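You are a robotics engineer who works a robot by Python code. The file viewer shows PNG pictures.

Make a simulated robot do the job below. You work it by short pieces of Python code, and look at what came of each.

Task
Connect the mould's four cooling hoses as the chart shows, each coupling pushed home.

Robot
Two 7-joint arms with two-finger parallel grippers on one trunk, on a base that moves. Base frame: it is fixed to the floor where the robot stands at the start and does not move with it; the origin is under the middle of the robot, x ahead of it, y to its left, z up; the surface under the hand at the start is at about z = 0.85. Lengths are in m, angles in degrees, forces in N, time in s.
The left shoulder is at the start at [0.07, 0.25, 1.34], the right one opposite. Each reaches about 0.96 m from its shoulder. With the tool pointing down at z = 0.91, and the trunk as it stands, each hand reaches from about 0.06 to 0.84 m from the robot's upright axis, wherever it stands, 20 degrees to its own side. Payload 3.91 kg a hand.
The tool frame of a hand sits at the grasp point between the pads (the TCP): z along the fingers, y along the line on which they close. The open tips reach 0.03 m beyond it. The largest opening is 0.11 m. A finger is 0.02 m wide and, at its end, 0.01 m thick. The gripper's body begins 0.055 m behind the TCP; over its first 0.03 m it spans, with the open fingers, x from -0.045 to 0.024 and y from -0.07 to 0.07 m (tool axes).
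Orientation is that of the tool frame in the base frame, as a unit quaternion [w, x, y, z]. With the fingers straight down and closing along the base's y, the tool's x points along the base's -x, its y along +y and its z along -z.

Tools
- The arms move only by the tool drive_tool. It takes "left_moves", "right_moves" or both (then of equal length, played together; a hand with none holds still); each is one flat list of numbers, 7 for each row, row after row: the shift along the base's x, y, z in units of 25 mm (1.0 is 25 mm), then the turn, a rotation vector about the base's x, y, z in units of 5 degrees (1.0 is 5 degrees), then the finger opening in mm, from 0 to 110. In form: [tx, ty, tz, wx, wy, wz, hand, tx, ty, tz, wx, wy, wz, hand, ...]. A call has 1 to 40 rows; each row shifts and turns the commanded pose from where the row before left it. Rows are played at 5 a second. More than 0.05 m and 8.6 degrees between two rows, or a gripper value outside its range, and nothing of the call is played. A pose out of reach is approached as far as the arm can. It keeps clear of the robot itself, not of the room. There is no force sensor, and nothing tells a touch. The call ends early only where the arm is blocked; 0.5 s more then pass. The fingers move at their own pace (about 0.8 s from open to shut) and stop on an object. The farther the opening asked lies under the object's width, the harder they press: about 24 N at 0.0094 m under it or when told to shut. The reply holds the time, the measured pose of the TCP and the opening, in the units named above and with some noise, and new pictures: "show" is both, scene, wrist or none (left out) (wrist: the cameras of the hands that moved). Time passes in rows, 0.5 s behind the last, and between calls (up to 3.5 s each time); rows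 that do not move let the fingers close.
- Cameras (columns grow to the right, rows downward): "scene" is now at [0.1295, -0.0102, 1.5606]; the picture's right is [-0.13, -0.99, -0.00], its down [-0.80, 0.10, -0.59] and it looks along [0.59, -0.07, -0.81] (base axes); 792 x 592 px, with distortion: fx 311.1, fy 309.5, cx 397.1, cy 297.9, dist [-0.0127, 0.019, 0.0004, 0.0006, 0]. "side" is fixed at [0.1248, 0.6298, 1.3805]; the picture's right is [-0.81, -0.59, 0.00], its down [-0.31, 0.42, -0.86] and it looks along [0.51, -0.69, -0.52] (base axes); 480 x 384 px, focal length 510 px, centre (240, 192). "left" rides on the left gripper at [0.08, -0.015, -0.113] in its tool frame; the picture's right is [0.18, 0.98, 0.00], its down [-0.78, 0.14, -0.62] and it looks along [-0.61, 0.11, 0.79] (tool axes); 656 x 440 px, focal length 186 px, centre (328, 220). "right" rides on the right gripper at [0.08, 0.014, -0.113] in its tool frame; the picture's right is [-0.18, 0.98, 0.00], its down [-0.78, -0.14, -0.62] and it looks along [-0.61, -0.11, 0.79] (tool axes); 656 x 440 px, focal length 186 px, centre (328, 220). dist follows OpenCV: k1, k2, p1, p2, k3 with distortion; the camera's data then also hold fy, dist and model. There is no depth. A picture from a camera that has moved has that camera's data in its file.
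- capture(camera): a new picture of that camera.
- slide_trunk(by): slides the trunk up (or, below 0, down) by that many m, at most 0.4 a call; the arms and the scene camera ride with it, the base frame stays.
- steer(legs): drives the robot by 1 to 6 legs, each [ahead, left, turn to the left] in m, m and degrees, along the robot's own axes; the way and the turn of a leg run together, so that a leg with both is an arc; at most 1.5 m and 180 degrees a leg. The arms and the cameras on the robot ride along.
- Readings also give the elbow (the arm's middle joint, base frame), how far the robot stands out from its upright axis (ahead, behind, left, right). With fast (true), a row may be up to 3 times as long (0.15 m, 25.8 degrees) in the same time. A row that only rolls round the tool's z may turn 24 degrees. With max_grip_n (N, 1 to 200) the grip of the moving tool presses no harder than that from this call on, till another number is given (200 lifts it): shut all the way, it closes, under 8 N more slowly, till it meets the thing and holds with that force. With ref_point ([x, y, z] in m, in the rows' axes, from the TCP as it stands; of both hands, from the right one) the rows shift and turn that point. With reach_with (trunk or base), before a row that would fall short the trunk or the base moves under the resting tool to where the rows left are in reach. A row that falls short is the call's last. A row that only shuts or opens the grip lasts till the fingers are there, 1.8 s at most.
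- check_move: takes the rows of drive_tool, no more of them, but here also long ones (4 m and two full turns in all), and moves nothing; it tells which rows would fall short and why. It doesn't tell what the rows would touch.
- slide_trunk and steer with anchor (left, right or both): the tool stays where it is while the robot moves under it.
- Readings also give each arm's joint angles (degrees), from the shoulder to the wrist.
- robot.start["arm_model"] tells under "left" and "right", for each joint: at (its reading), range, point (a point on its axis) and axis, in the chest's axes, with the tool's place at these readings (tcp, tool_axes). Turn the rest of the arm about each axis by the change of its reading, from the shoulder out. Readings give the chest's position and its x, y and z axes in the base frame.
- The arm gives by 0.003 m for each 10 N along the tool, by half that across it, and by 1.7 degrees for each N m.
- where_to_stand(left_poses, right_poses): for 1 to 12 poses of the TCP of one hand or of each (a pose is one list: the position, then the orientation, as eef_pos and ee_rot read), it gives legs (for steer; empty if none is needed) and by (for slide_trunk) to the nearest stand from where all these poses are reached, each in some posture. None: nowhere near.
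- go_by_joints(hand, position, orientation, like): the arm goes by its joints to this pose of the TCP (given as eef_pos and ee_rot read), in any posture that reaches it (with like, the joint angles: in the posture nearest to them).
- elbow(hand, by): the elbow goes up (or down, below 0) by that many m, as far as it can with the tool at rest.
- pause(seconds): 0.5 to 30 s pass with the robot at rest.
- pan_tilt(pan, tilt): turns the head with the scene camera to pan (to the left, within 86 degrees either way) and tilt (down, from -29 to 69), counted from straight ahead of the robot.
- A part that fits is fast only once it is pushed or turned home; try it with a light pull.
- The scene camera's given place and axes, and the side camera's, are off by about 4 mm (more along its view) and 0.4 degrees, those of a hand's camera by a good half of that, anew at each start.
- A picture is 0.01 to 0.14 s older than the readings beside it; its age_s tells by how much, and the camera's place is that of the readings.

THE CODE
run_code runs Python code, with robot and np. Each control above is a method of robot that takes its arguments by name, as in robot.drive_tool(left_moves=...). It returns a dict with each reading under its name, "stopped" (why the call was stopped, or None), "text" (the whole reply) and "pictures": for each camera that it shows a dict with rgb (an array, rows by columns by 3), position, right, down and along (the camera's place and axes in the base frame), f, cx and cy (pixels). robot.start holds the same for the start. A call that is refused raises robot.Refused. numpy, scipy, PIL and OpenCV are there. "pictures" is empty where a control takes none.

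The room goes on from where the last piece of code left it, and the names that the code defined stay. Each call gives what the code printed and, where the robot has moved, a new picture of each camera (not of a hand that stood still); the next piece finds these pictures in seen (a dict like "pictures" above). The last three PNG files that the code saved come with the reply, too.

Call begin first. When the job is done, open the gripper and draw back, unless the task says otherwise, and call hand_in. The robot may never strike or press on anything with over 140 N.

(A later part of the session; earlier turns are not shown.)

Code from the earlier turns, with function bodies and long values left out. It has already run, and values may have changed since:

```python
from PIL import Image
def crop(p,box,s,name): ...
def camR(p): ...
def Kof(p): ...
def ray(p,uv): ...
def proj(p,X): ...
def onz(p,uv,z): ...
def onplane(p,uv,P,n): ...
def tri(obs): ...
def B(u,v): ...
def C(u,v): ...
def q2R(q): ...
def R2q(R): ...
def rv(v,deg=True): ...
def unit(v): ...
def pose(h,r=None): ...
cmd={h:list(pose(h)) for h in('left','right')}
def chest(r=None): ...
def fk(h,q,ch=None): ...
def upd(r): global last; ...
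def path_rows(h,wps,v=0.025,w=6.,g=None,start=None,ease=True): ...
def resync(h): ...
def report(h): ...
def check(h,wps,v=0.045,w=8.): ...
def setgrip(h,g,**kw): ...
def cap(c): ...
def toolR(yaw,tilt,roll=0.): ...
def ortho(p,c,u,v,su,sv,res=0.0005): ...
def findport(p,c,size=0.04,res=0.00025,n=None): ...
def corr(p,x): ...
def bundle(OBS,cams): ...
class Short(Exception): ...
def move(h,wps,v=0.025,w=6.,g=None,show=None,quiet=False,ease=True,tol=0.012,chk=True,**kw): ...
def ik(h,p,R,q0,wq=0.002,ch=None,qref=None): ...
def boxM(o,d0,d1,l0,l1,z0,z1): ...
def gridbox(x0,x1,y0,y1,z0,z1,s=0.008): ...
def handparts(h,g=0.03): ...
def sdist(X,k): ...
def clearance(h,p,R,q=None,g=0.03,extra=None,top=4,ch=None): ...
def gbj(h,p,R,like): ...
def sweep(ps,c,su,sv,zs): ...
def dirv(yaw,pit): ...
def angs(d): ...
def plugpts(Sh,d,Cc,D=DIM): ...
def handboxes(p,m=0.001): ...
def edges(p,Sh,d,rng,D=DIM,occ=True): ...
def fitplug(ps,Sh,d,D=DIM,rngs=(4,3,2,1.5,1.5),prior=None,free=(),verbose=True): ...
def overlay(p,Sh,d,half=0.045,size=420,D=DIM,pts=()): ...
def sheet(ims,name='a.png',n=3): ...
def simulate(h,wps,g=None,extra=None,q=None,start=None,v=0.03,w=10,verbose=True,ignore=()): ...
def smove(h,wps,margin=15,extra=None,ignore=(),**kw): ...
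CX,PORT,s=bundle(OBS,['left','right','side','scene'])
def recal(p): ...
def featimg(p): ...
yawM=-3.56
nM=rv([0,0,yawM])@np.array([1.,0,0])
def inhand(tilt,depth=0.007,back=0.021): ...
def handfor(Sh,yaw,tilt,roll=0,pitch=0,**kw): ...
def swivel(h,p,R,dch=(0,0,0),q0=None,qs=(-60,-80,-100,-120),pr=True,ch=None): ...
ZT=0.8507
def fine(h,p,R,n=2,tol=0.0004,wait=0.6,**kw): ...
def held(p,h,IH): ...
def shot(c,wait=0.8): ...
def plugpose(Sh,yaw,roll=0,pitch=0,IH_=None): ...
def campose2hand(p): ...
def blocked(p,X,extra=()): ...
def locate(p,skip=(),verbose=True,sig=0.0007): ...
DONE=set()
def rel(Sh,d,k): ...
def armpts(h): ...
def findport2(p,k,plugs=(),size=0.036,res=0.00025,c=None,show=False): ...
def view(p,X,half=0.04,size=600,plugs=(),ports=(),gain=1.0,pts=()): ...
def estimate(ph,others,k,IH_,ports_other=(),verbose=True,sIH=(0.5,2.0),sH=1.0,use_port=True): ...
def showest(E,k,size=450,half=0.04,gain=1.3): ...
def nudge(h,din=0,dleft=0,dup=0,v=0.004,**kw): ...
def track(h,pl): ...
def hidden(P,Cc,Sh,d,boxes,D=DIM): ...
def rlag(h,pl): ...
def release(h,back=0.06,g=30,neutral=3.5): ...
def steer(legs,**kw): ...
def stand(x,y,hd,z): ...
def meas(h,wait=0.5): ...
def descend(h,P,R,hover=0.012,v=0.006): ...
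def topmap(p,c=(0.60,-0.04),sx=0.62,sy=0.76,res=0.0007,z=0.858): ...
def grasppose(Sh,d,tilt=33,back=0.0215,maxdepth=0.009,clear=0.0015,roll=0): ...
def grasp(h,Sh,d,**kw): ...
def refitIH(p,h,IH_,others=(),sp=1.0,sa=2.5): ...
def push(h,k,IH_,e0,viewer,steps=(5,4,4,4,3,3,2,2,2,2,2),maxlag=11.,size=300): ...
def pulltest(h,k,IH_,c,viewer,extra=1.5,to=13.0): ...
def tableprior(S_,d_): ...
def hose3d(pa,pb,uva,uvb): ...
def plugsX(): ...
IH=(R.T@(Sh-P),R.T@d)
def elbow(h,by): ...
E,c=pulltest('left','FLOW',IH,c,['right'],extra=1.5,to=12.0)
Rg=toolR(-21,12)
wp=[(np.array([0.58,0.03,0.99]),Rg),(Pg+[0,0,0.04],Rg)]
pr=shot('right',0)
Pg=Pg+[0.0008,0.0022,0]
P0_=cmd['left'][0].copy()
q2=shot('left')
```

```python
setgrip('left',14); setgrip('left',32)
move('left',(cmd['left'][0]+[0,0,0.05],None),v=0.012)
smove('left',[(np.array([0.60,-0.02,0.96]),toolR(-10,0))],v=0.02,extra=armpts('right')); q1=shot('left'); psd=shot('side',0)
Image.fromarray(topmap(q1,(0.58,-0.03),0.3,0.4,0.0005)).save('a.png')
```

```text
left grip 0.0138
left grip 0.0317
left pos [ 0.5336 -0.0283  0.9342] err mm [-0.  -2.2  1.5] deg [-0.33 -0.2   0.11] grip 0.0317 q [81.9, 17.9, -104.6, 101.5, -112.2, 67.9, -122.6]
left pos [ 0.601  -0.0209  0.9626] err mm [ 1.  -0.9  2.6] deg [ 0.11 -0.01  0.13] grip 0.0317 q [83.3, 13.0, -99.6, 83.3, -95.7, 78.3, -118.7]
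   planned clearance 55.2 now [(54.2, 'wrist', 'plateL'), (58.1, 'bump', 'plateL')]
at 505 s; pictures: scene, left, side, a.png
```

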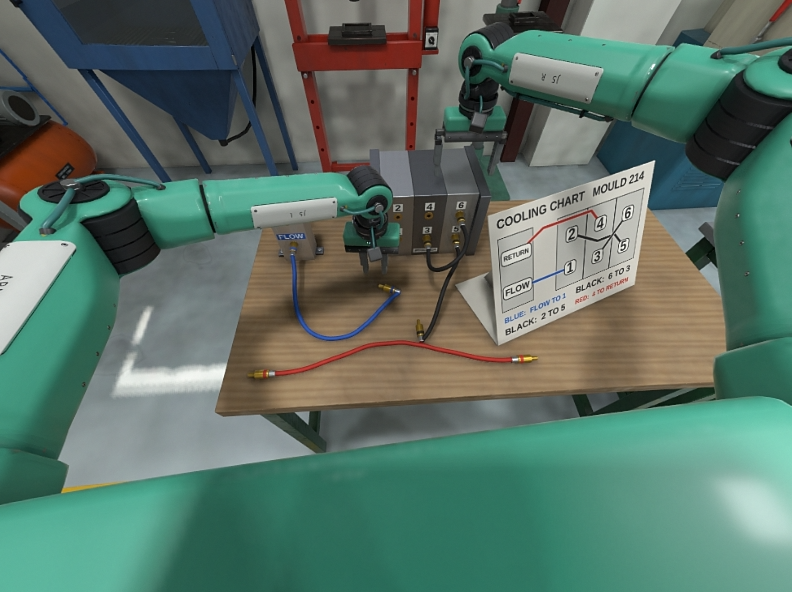

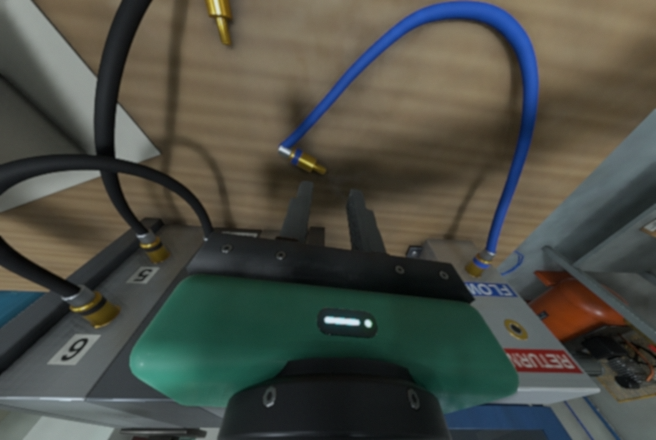

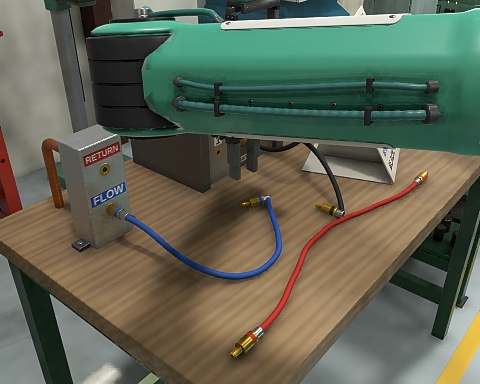

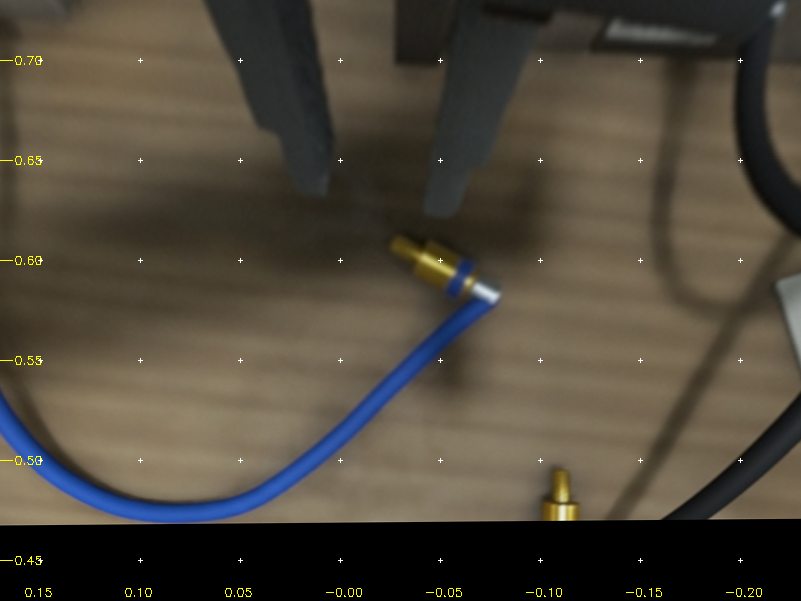

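```python
Sh,d=fitplug([q1,psd],[0.602,-0.042,0.8595],dirv(63,0),rngs=(5,4,3,2,1.5),prior=tableprior)
yaw=angs(d)[0]; P=Sh-0.010*d; P[2]=0.8826; R=toolR(yaw,0)
fer=Sh-0.040*d
def around(y): p=fer+0.030*dirv(y,0)+np.array([0,0.006,0])*(yaw-y)/68; p[2]=0.8826; return p
wp=[(P+[0,0,0.045],R)]
simulate('left',wp+[(P,R),(around(30)+[0,0,0.004],toolR(30,0)),(around(-8)+[0,0,0.004],toolR(-8,0))],extra={**plugsX(),**armpts('right')},g=0.028,ignore=[('fing','table')])
smove('left',wp,g=28,v=0.015,extra={**plugsX(),**armpts('right')}); q2=shot('left')
Sh,d=fitplug([q1,q2,psd],Sh,d,rngs=(3,2,1.5),prior=tableprior); sheet([view(q,Sh,0.05,400,[(Sh,d)]) for q in(q1,q2,psd)])
```

```text
Sh [ 0.5999 -0.04    0.8615] yaw,pitch [62.7  4.1] n [46, 49] rms 0.53 sd [0.21 0.28 0.39 1.29 1.52] {}
  sim [ 0.595 -0.049  0.928] q [  78.    9.  -98.   78. -100.   78.  -46.] ikerr 0.0 [(40.0, ('body', 'plateL')), (49.0, ('body', 'mould')), (54.7, ('bump', 'plateL'))]
  sim [ 0.595 -0.049  0.883] q [  75.    8. -100.   75. -102.   75.  -48.] ikerr 0.0 [(40.0, ('body', 'plateL')), (49.0, ('body', 'mould')), (55.3, ('body', 'plug3'))]
  sim [ 0.608 -0.058  0.887] q [  76.    6. -101.   71. -100.   74.  -82.] ikerr 0.0 [(37.7, ('body', 'plateL')), (41.5, ('body', 'plug3')), (43.2, ('bump', 'plateL'))]
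  sim [ 0.611 -0.073  0.887] q [  77.    3. -102.   68.  -98.   73. -120.] ikerr 0.0 [(29.4, ('body', 'plug3')), (40.6, ('wrist', 'plateL')), (42.8, ('bump', 'plateL'))]
left pos [ 0.5951 -0.0495  0.9289] err mm [-0.3 -0.7  1.3] deg [ 0.16 -0.04  0.35] grip 0.0277 q [78.5, 9.0, -98.0, 79.1, -99.7, 78.4, -45.4]
   planned clearance 40.0 now [(40.2, 'body', 'plateL'), (48.2, 'fing', 'table')]
Sh [ 0.6002 -0.0405  0.8608] yaw,pitch [62.5  4. ] n [45, 43, 50] rms 0.56 sd [0.17 0.21 0.31 0.88 1.24] {}
at 509 s; pictures: scene, left, side, a.png
```

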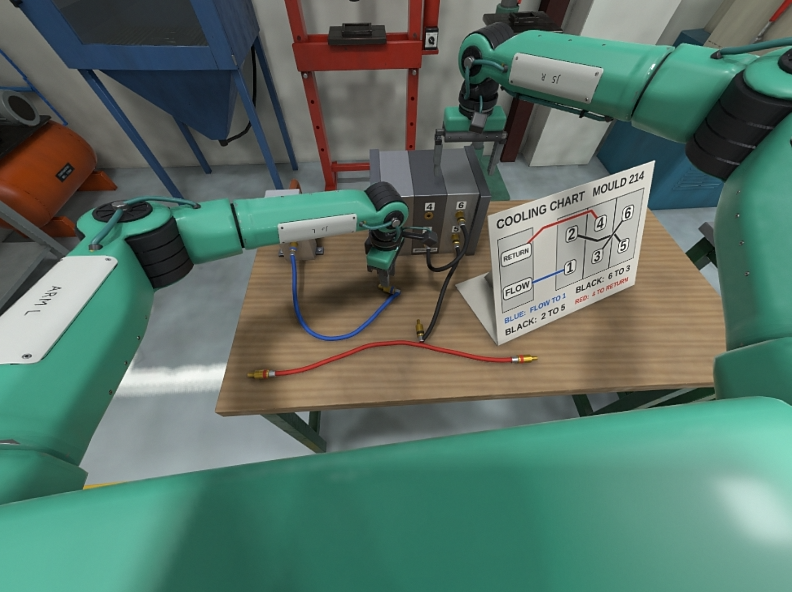

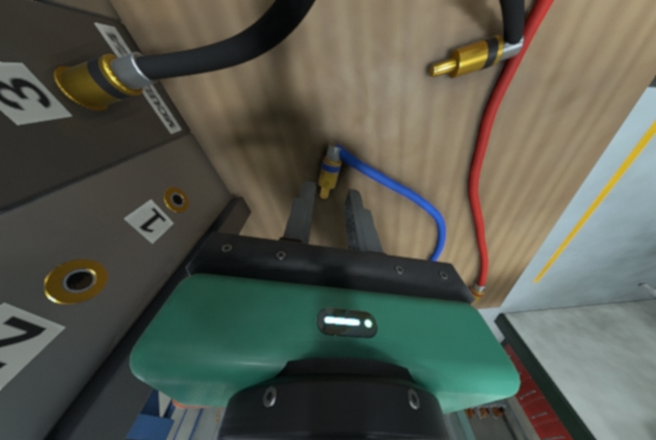

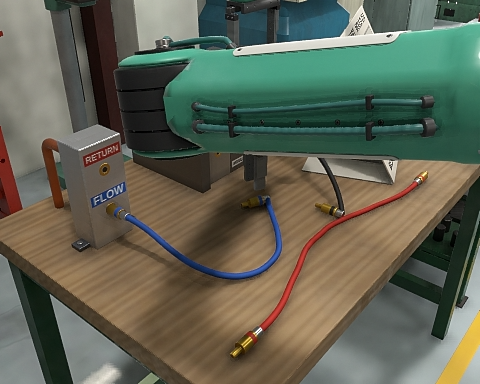

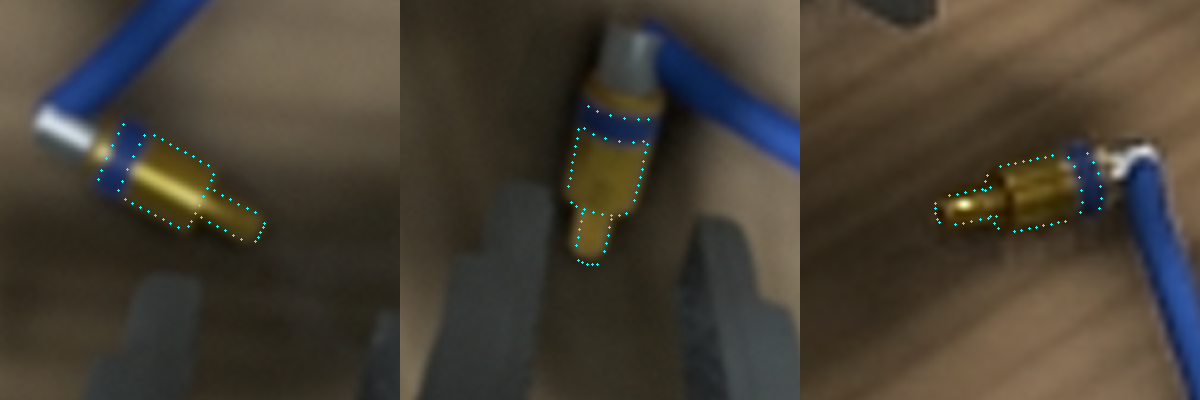

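```python
P=Sh-0.010*d; P[2]=0.8828
descend('left',P,R); setgrip('left',0)
move('left',[(P+[0,0,0.004],R),(around(30)+[0,0,0.004],toolR(30,0)),(around(-14)+[0,0,0.004],toolR(-14,0))],v=0.005,w=4)
move('left',(cmd['left'][0]+[0,0,-0.0045],None),v=0.003); setgrip('left',21); setgrip('left',34)
move('left',(cmd['left'][0]+[-0.003,0,0.045],None),v=0.012); q1=shot('left'); psd=shot('side',0)
Sh,d=fitplug([q1,psd],around(-14)+0.010*dirv(-14,0)-[0,0,0.023],dirv(-14,0),rngs=(7,5,4,3,2,1.5),prior=tableprior)
sheet([view(q,Sh,0.06,400,[(Sh,d)]) for q in(q1,psd)])
```

```text
left at grasp, error mm [-1.   0.7 -1.1] bias [ 1.2  0.5 -2.6]
left grip 0.0169
left pos [ 0.6106 -0.0773  0.888 ] err mm [-0.2 -1.4  1.4] deg [-0.01 -0.11 -0.01] grip 0.0169 q [77.2, 3.0, -102.5, 69.4, -98.0, 73.3, -125.1]
left pos [ 0.6097 -0.0779  0.8824] err mm [-1.1 -2.   0.3] deg [ 0.1  -0.13  0.11] grip 0.0169 q [76.9, 2.9, -102.6, 69.0, -98.2, 73.0, -125.2]
left grip 0.0205
left grip 0.0335
left pos [ 0.6065 -0.0777  0.927 ] err mm [-1.3 -1.8 -0.1] deg [ 0.11 -0.01 -0.01] grip 0.0335 q [80.4, 4.2, -100.9, 73.3, -96.2, 76.3, -123.4]
Sh [ 0.6153 -0.0835  0.8606] yaw,pitch [-5.7 -2. ] n [34, 43] rms 0.47 sd [0.3  0.24 0.4  0.72 0.85] {}
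at 522 s; pictures: scene, left, side, a.png
```

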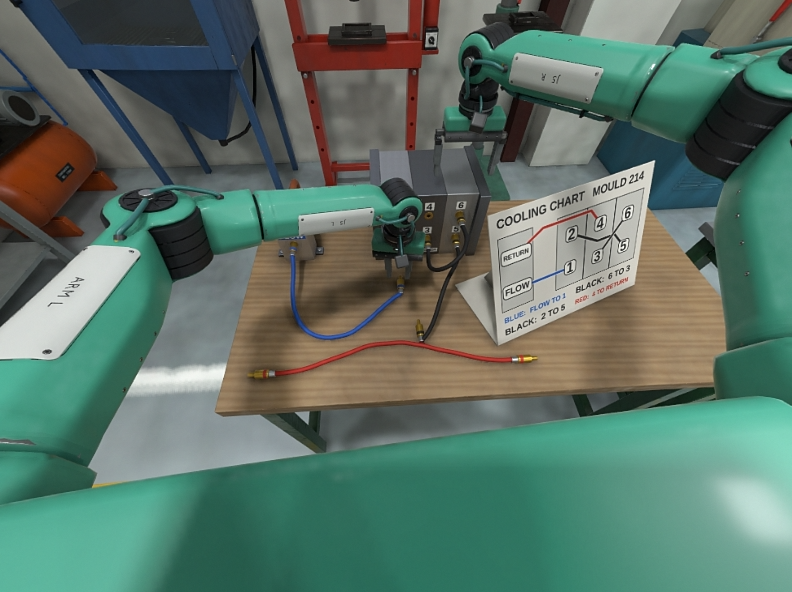

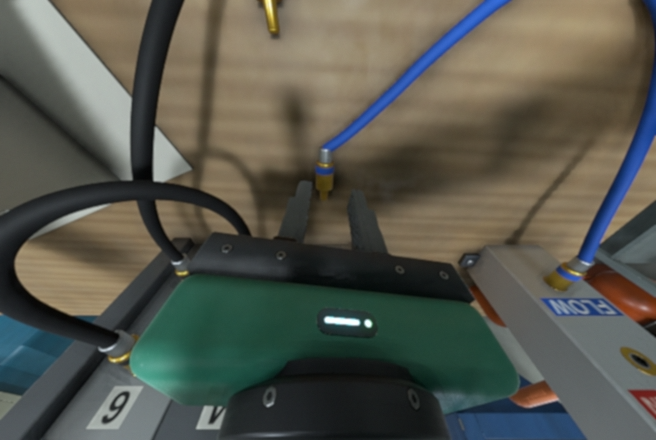

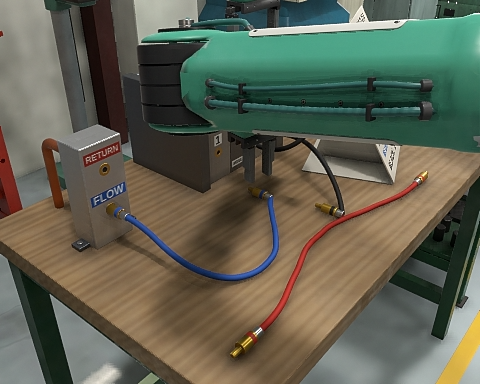

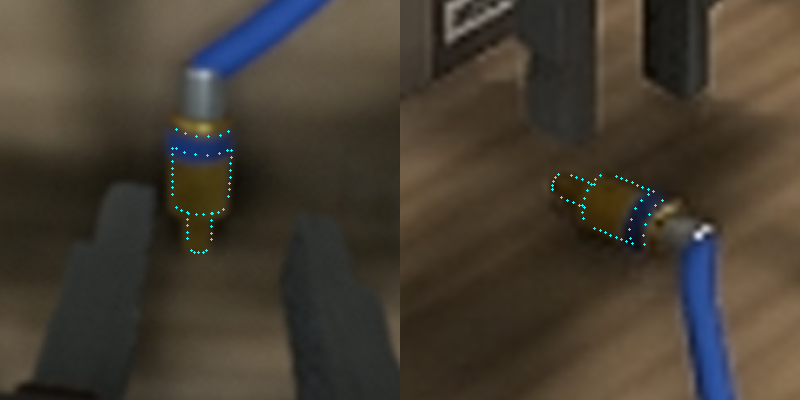

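```python
Sh[2]=0.8598; d=dirv(angs(d)[0],0)
(P,R),_=grasppose(Sh,d,tilt=33)
smove('left',[(P+[0,0.005,0.05],R),(P+[0,0,0.03],R)],v=0.012,extra={**plugsX(),**armpts('right')}); q2=shot('left'); psd2=shot('side',0)
S2,d2=fitplug([q1,q2,psd],Sh,d,rngs=(3,2,1.5),prior=tableprior)
if np.linalg.norm((S2-Sh)[:2])<0.003:
    Sh[:2]=S2[:2]; (P,R),_=grasppose(Sh,d,tilt=33)
    IH,pa,pb=grasp('left',Sh,d,tilt=33)
    IH=((IH[0]+R.T@(Sh-P))/2,R.T@d)
    move('left',(cmd['left'][0]+[0.01,0.003,0.045],None),v=0.012); pc=shot('left'); refitIH(pc,'left',IH)
    smove('left',[plugpose(PORT['1']-0.055*nM,yawM,18),plugpose(PORT['1']-0.0305*nM,yawM,18)],v=0.008,w=4,extra={**plugsX(),**armpts('right')})
    pl=shot('left',1.0); pr=shot('right',0); E=estimate(pl,[pr],'1',IH,['1','2'],sIH=(1.0,2)); sheet(showest(E,'1',600))
```

```text
left pos [ 0.585  -0.0812  0.9149] err mm [-1.  -0.7  2.1] deg [-0.01 -0.02  0.11] grip 0.0335 q [82.0, 6.7, -111.4, 94.3, -136.1, 69.8, -81.6]
   planned clearance 31.5 now [(33.6, 'fing', 'table'), (60.3, 'fing', 'plug3')]
Sh [ 0.6158 -0.0838  0.8597] yaw,pitch [-5.1 -1. ] n [34, 26, 45] rms 0.45 sd [0.24 0.18 0.26 0.54 0.56] {}
depth 7.6 [(1.5, 'fing', 'table'), (65.2, 'body', 'table'), (68.0, 'cam', 'table')]
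left at grasp, error mm [-1.6  0.  -0.4] bias [ 1.2  0.6 -1.6]
left grip 0.0167
in hand [-0.0135  0.0003  0.0361] [-0.8396 -0.0048  0.5432]
left pos [ 0.597  -0.077   0.9281] err mm [-0.5  0.4  1.6] deg [0.11 0.08 0.14] grip 0.0167 q [83.4, 7.4, -110.7, 94.1, -134.2, 69.4, -83.4]
IH [-0.0127  0.0002  0.036 ] [-0.8261  0.0044  0.5635] tilt 34.3
left pos [ 0.6504 -0.0804  0.9396] err mm [-1.4 -1.6  2. ] deg [0.25 0.1  0.18] grip 0.0167 q [80.2, 13.3, -104.8, 89.1, -135.1, 52.7, -83.0]
   planned clearance 28.4 now [(28.5, 'fing', 'plateL'), (37.4, 'fing', 'mould')]
  est tip in,left,up [-14.06  -0.88   0.54] yaw,pitch [ 0.5 -0.9] | plug shift [ 0.8 -0.5 -0.7 -0.4 -0.6] cam shifts [-0.2 -0.5  1.4  0.4  0.2  0.3] ports [(0, '1', (-0.5, 1.3)), (0, 'RET', (-0.2, 1.5)), (1, '2', (-1.3, 3.0))]
at 535 s; pictures: scene, left, side, a.png
```

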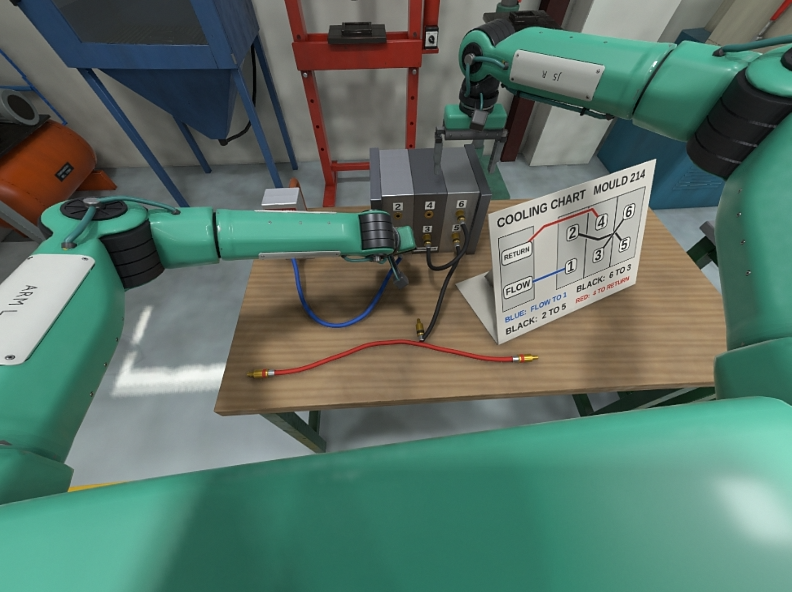

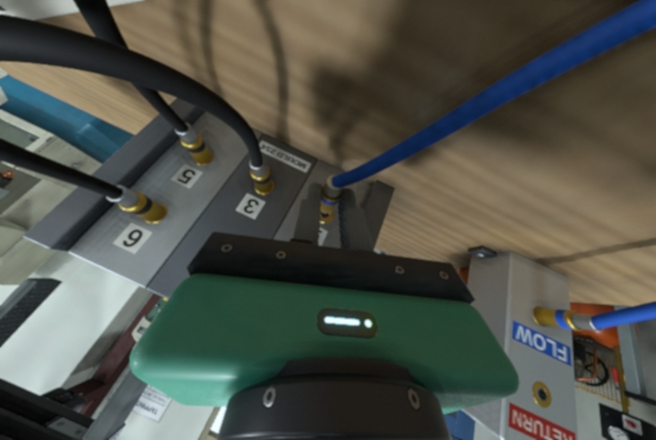

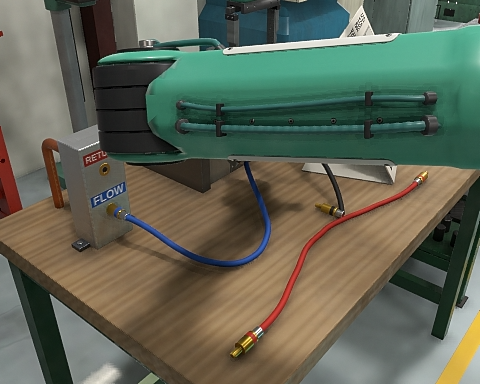

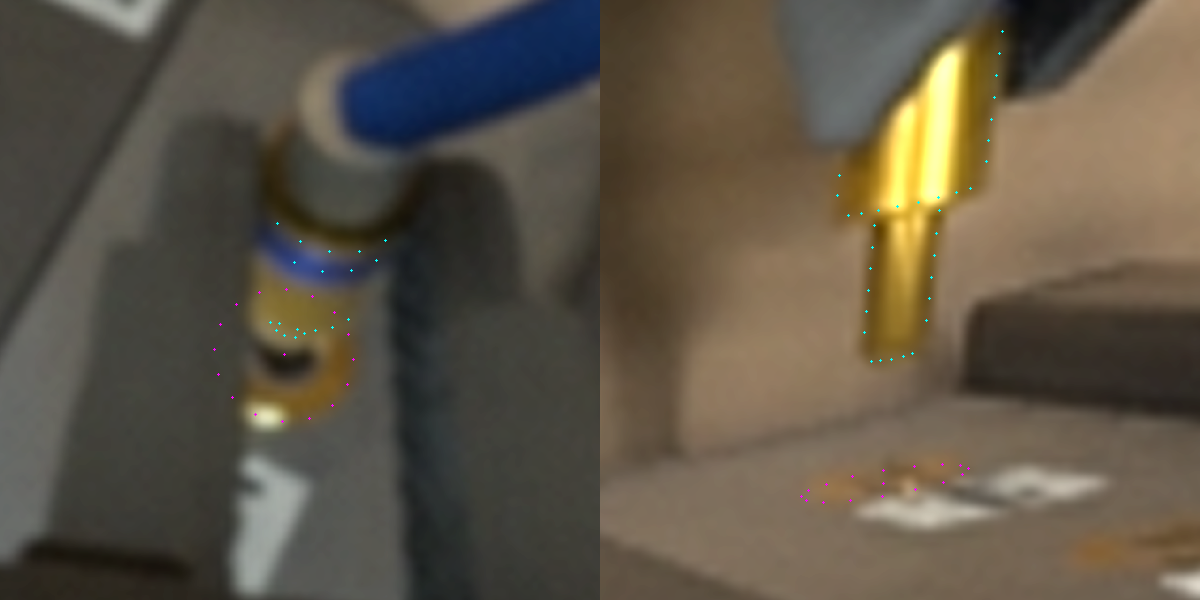

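```python
nudge('left',9.5,0.7,-1.0)
pl=shot('left',0.8); pr=shot('right',0); E=estimate(pl,[pr],'1',IH,[],sIH=(1.0,2)); print(track('left',pl)); sheet(showest(E,'1',600))
```

```text
est tip in,left,up [-4.54 -0.27 -0.43] yaw,pitch [ 1.  -1.4] | plug shift [ 0.4 -0.5 -0.6 -1.  -1.1] cam shifts [-0.6 -0.7  0.  -0.1  0.3  0.2] ports [(0, '1', (-1.2, -1.8)), (0, 'RET', (-0.1, 0.2))]
[-0.8253 -0.5334  2.0396]
at 536 s; pictures: scene, left, side, a.png
```

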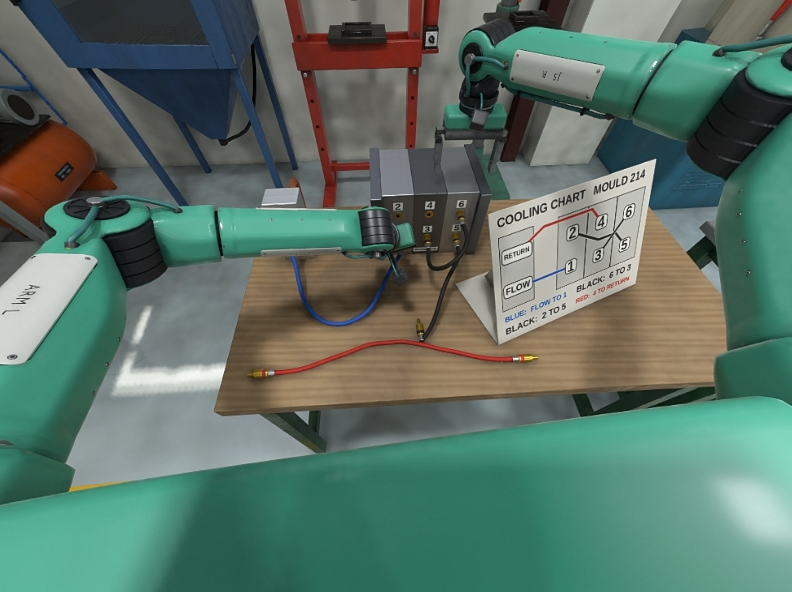

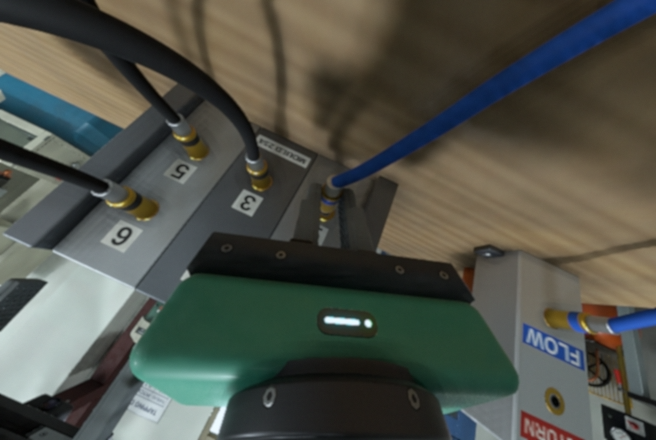

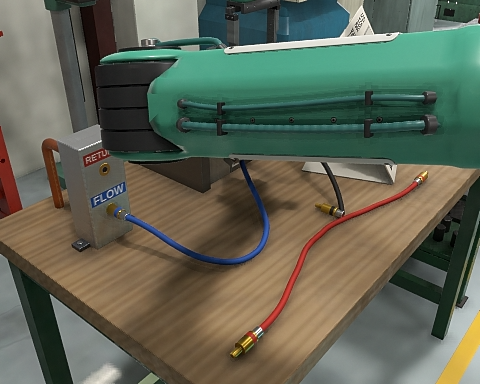

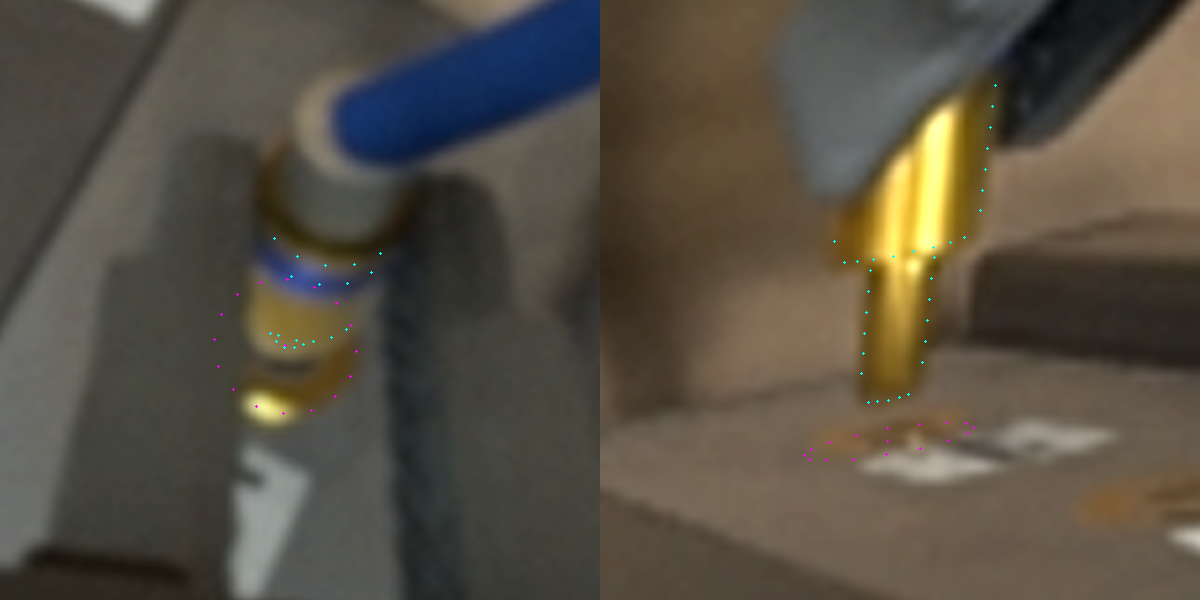

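```python
nudge('left',0,0.4,0)
E,c=push('left','1',IH,E['e'][0],['right'],steps=(6,4,4,4,3,3,2,2,2,2,2))
```

```text
cmd 1.5 tip [1.  0.1 0.7] lag 0.5 | raw lag [-1.7 -0.5  2. ] -0.6 rot [0.33 0.36 0.25] grip 0.0167
cmd 5.5 tip [4.1 0.2 0.1] lag 1.4 | raw lag [-1.8 -1.3  1.7] -1.5 rot [0.33 0.63 0.35] grip 0.0167
cmd 9.5 tip [ 8.1 -0.2 -0.5] lag 1.3 | raw lag [-2.6 -1.   2.5] -2.1 rot [0.39 0.49 0.22] grip 0.0167
cmd 13.5 tip [10.2  0.1 -0.2] lag 3.2 | raw lag [-4.5  0.2  0.8] -3.0 rot [0.23 0.78 0.12] grip 0.0167
cmd 16.5 tip [11.6  0.8 -0.6] lag 4.8 | raw lag [-6.2  0.2  1.6] -5.9 rot [0.41 1.01 0.17] grip 0.0167
cmd 19.5 tip [12.6 -0.1  0.5] lag 6.8 | raw lag [-7.2 -0.7  2.1] -8.9 rot [ 0.37  1.15 -0.  ] grip 0.0166
cmd 21.5 tip [15.5 -0.3  0.8] lag 6.0 | raw lag [-8.2 -1.3  1.4] -5.8 rot [0.32 0.87 0.11] grip 0.0166
cmd 23.5 tip [16.7 -0.4  0.5] lag 6.7 | raw lag [-8.3 -0.3  1.2] -6.8 rot [ 0.29  1.08 -0.03] grip 0.0166
seated
at 546 s; pictures: scene, left, side, a.png
```

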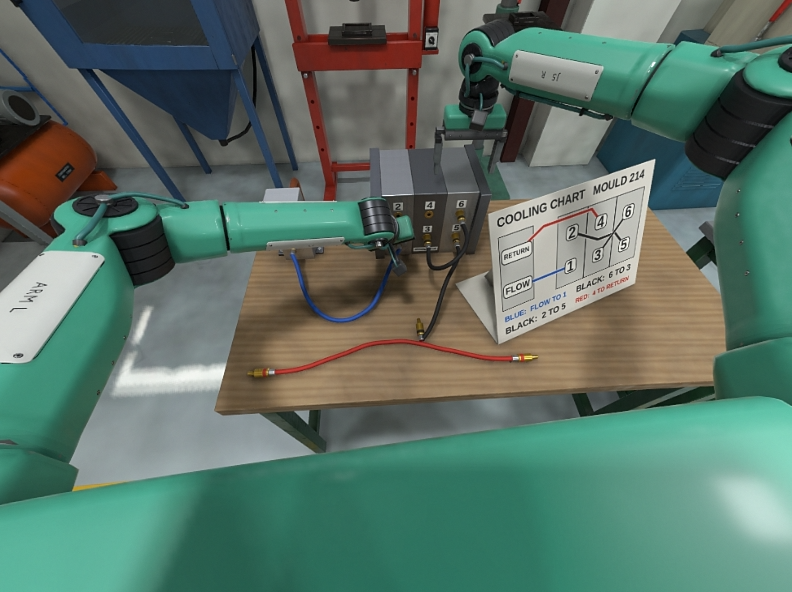

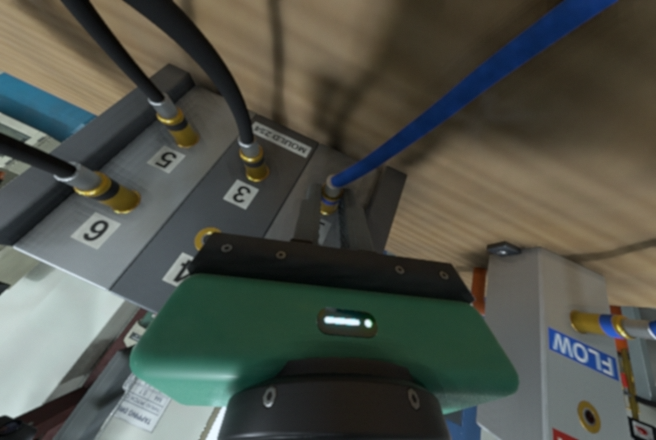

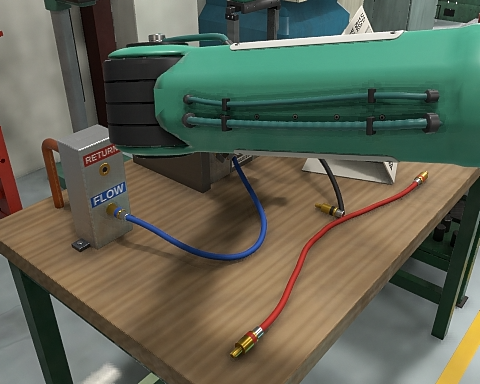

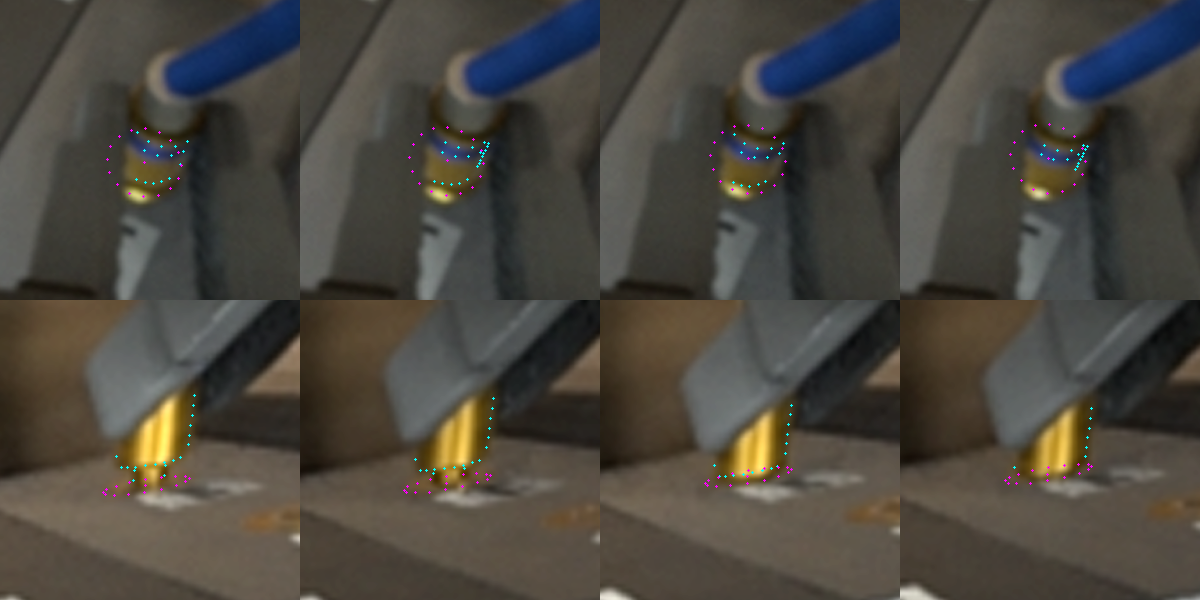

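```python
E,c=pulltest('left','1',IH,c,['right'],extra=0.5,to=12.0)
if E['e'][0]>15.3:
    P,R=release('left',neutral=5); DONE.add('1')
    smove('left',[(P-0.04*R[:,2]+[0,0.0,0.005],None),(P+[-0.08,0.01,0.09],toolR(-5,20,5)),(np.array([0.52,-0.09,0.97]),toolR(0,0))],v=0.015,margin=10,extra={**plugsX(),**armpts('right')})
    pr=shot('right'); q1=shot('left',0); psd=shot('side',0)
    Image.fromarray(np.hstack([view(pr,PORT['1']-0.02*nM,0.06,600,[(PORT['1'],nM)]),topmap(q1,(0.5,-0.12),0.3,0.3,0.0005)[:600]])).save('b.png')
```

```text
cmd 24.0 tip [16.6 -0.2  0.3] | raw lag [-8.5 -1.   1.3] rot [ 0.41  1.15 -0.05] grip 0.0166
cmd 12.0 tip [16.  -0.5  1.2] | raw lag [ 2.7 -0.4  1.9] rot [0.31 0.13 0.3 ] grip 0.0166
left grip 0.0297
left pos [ 0.5201 -0.0929  0.9713] err mm [ 0.1 -2.9  1.3] deg [ 0.    0.11 -0.11] grip 0.0297 q [85.8, 6.0, -101.9, 90.9, -94.6, 77.7, -94.6]
   planned clearance 10.2 now [(78.1, 'body', 'board'), (90.6, 'fing', 'table')]
at 556 s; pictures: scene, left, side, a.png, b.png
```

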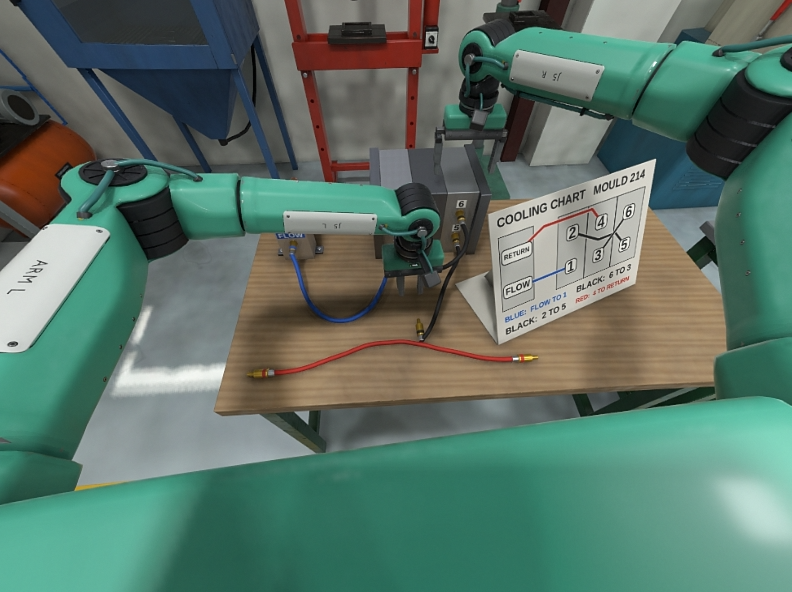

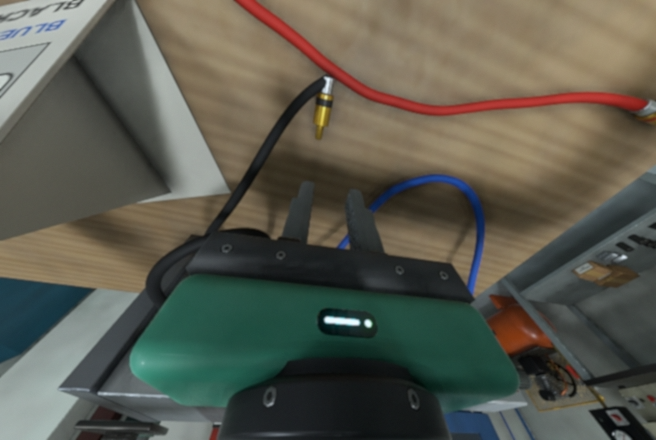

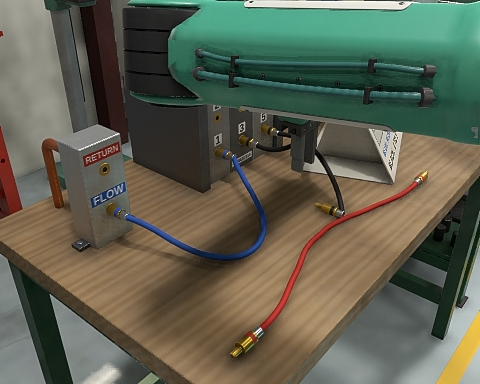

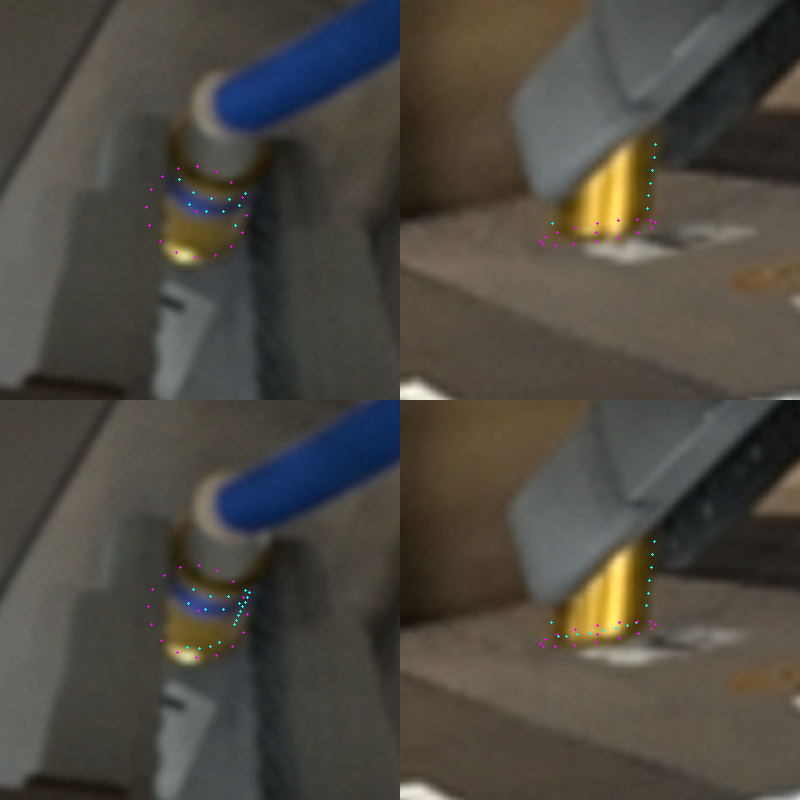

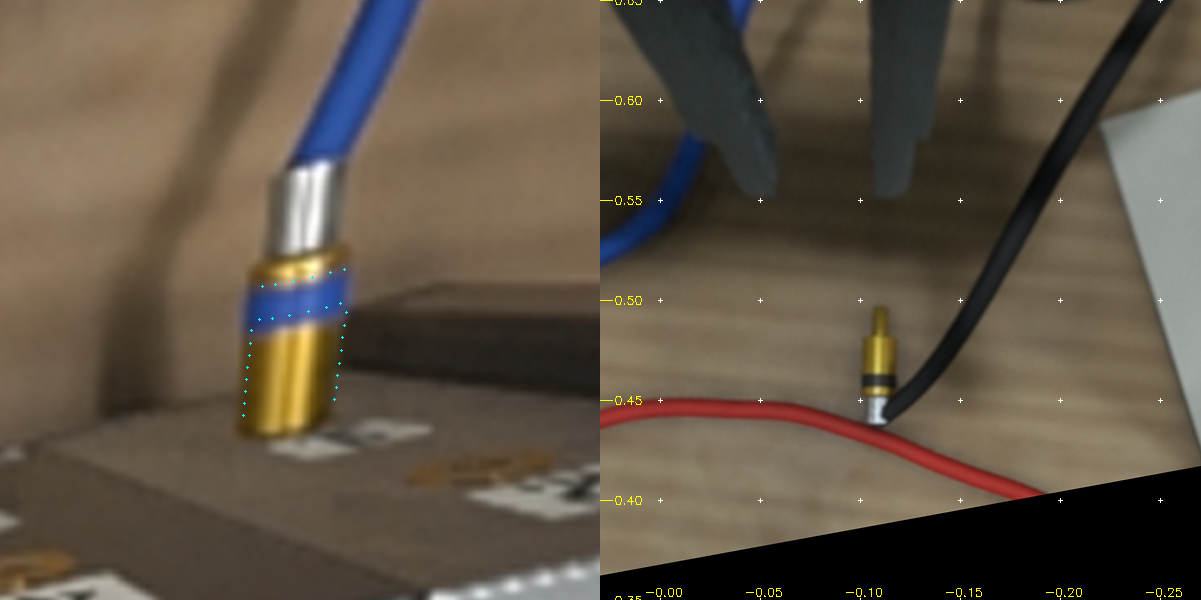

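```python
Sh,d=fitplug([q1,psd],[0.480,-0.110,0.8595],dirv(-2,0),rngs=(5,4,3,2,1.5),prior=tableprior)
yaw=angs(d)[0]; R=toolR(yaw,0); P=Sh-0.001*d; P[2]=0.8828; P+=0.0015*R[:,1]
smove('left',[(P+[0,0,0.04],R)],g=26,v=0.015,extra={**plugsX(),**armpts('right')}); q2=shot('left')
Sh,d=fitplug([q1,q2,psd],Sh,d,rngs=(3,2,1.5),prior=tableprior)
P=Sh-0.001*d; P[2]=0.8828; P+=0.001*R[:,1]
pa=descend('left',P,R,hover=0.018)
sheet([view(q,Sh,0.05,400,[(Sh,d)]) for q in(q1,q2,pa)])
```

```text
Sh [ 0.4791 -0.1098  0.8591] yaw,pitch [-1.9 -5.9] n [49, 50] rms 0.48 sd [0.18 0.16 0.32 0.67 0.97] {}
left pos [ 0.4779 -0.1104  0.9244] err mm [-0.2 -2.1  1.6] deg [ 0.23 -0.    0.38] grip 0.0257 q [82.0, 3.1, -105.3, 92.9, -99.4, 75.1, -89.5]
   planned clearance 42.1 now [(43.6, 'fing', 'table'), (73.0, 'body', 'board')]
Sh [ 0.479  -0.1101  0.8585] yaw,pitch [-1.1 -4. ] n [48, 44, 49] rms 0.52 sd [0.16 0.11 0.28 0.55 0.75] {}
left at grasp, error mm [ 0.3 -0.2 -0.3] bias [ 1.6  0.6 -2.8]
at 562 s; pictures: scene, left, side, a.png
```

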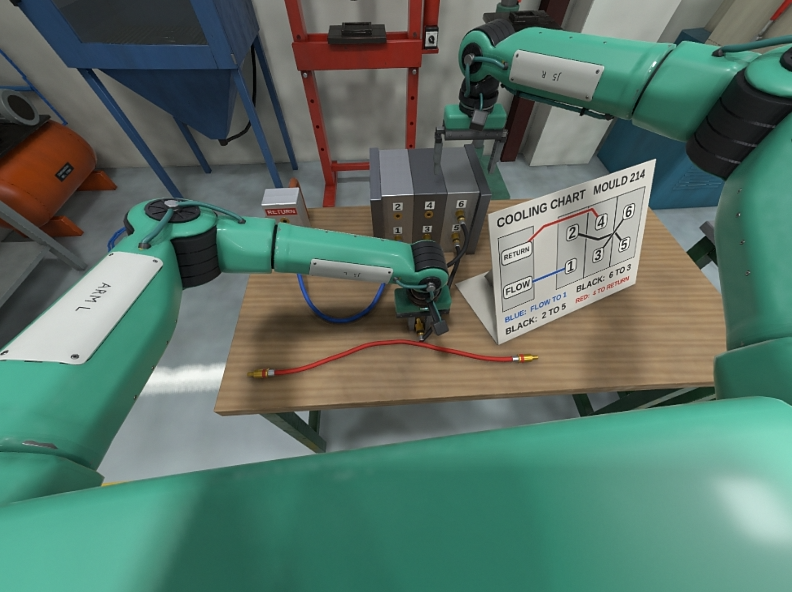

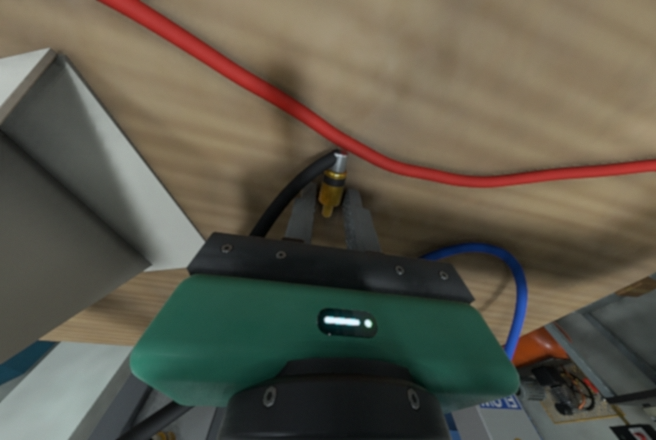

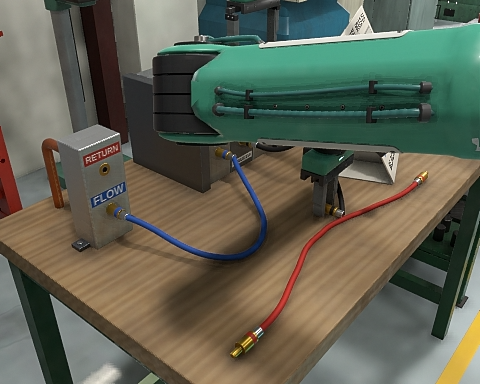

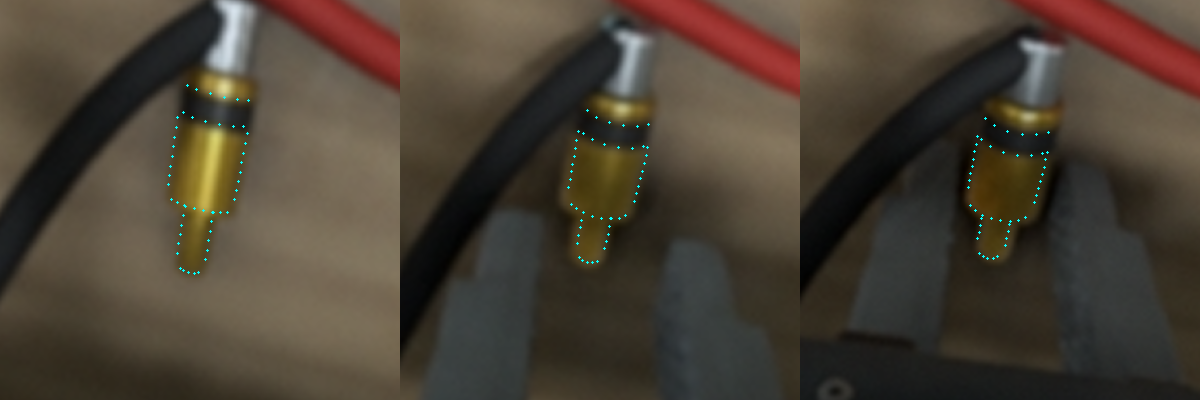

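```python
setgrip('left',0); z0=cmd['left'][0][2]
fer=np.array([0.476,-0.066,0]); Pn=fer+0.038*dirv(55,0)+[0,0,z0]
move('left',[(cmd['left'][0]+[0.004,0.002,0.005],None),((P+Pn)/2*[1,1,0]+[0.004,0,z0+0.005],toolR(28,0)),(Pn+[0,0,0.005],toolR(55,0))],v=0.005,w=4)
move('left',(Pn+[0,0,0.0005],None),v=0.003); setgrip('left',21); setgrip('left',34)
move('left',(cmd['left'][0]+[0,0,0.05],None),v=0.012); q1=shot('left'); psd=shot('side',0)
Image.fromarray(topmap(q1,(0.5,-0.08),0.3,0.3,0.0005)).save('a.png')
```

```text
left grip 0.0167
left pos [ 0.4966 -0.0373  0.8867] err mm [-1.2 -2.4  1.1] deg [0.1  0.31 0.13] grip 0.0165 q [77.1, 13.0, -105.0, 95.8, -105.0, 74.0, -38.6]
left pos [ 0.4969 -0.0374  0.8828] err mm [-0.9 -2.5  1.7] deg [0.1  0.31 0.13] grip 0.0165 q [76.7, 12.9, -105.2, 95.4, -105.2, 73.7, -38.8]
left grip 0.0206
left grip 0.0337
left pos [ 0.4967 -0.0373  0.9324] err mm [-1.1 -2.4  1.3] deg [ 0.15 -0.05  0.03] grip 0.0337 q [80.7, 14.0, -102.4, 99.2, -102.0, 77.2, -37.6]
at 571 s; pictures: scene, left, side, a.png
```

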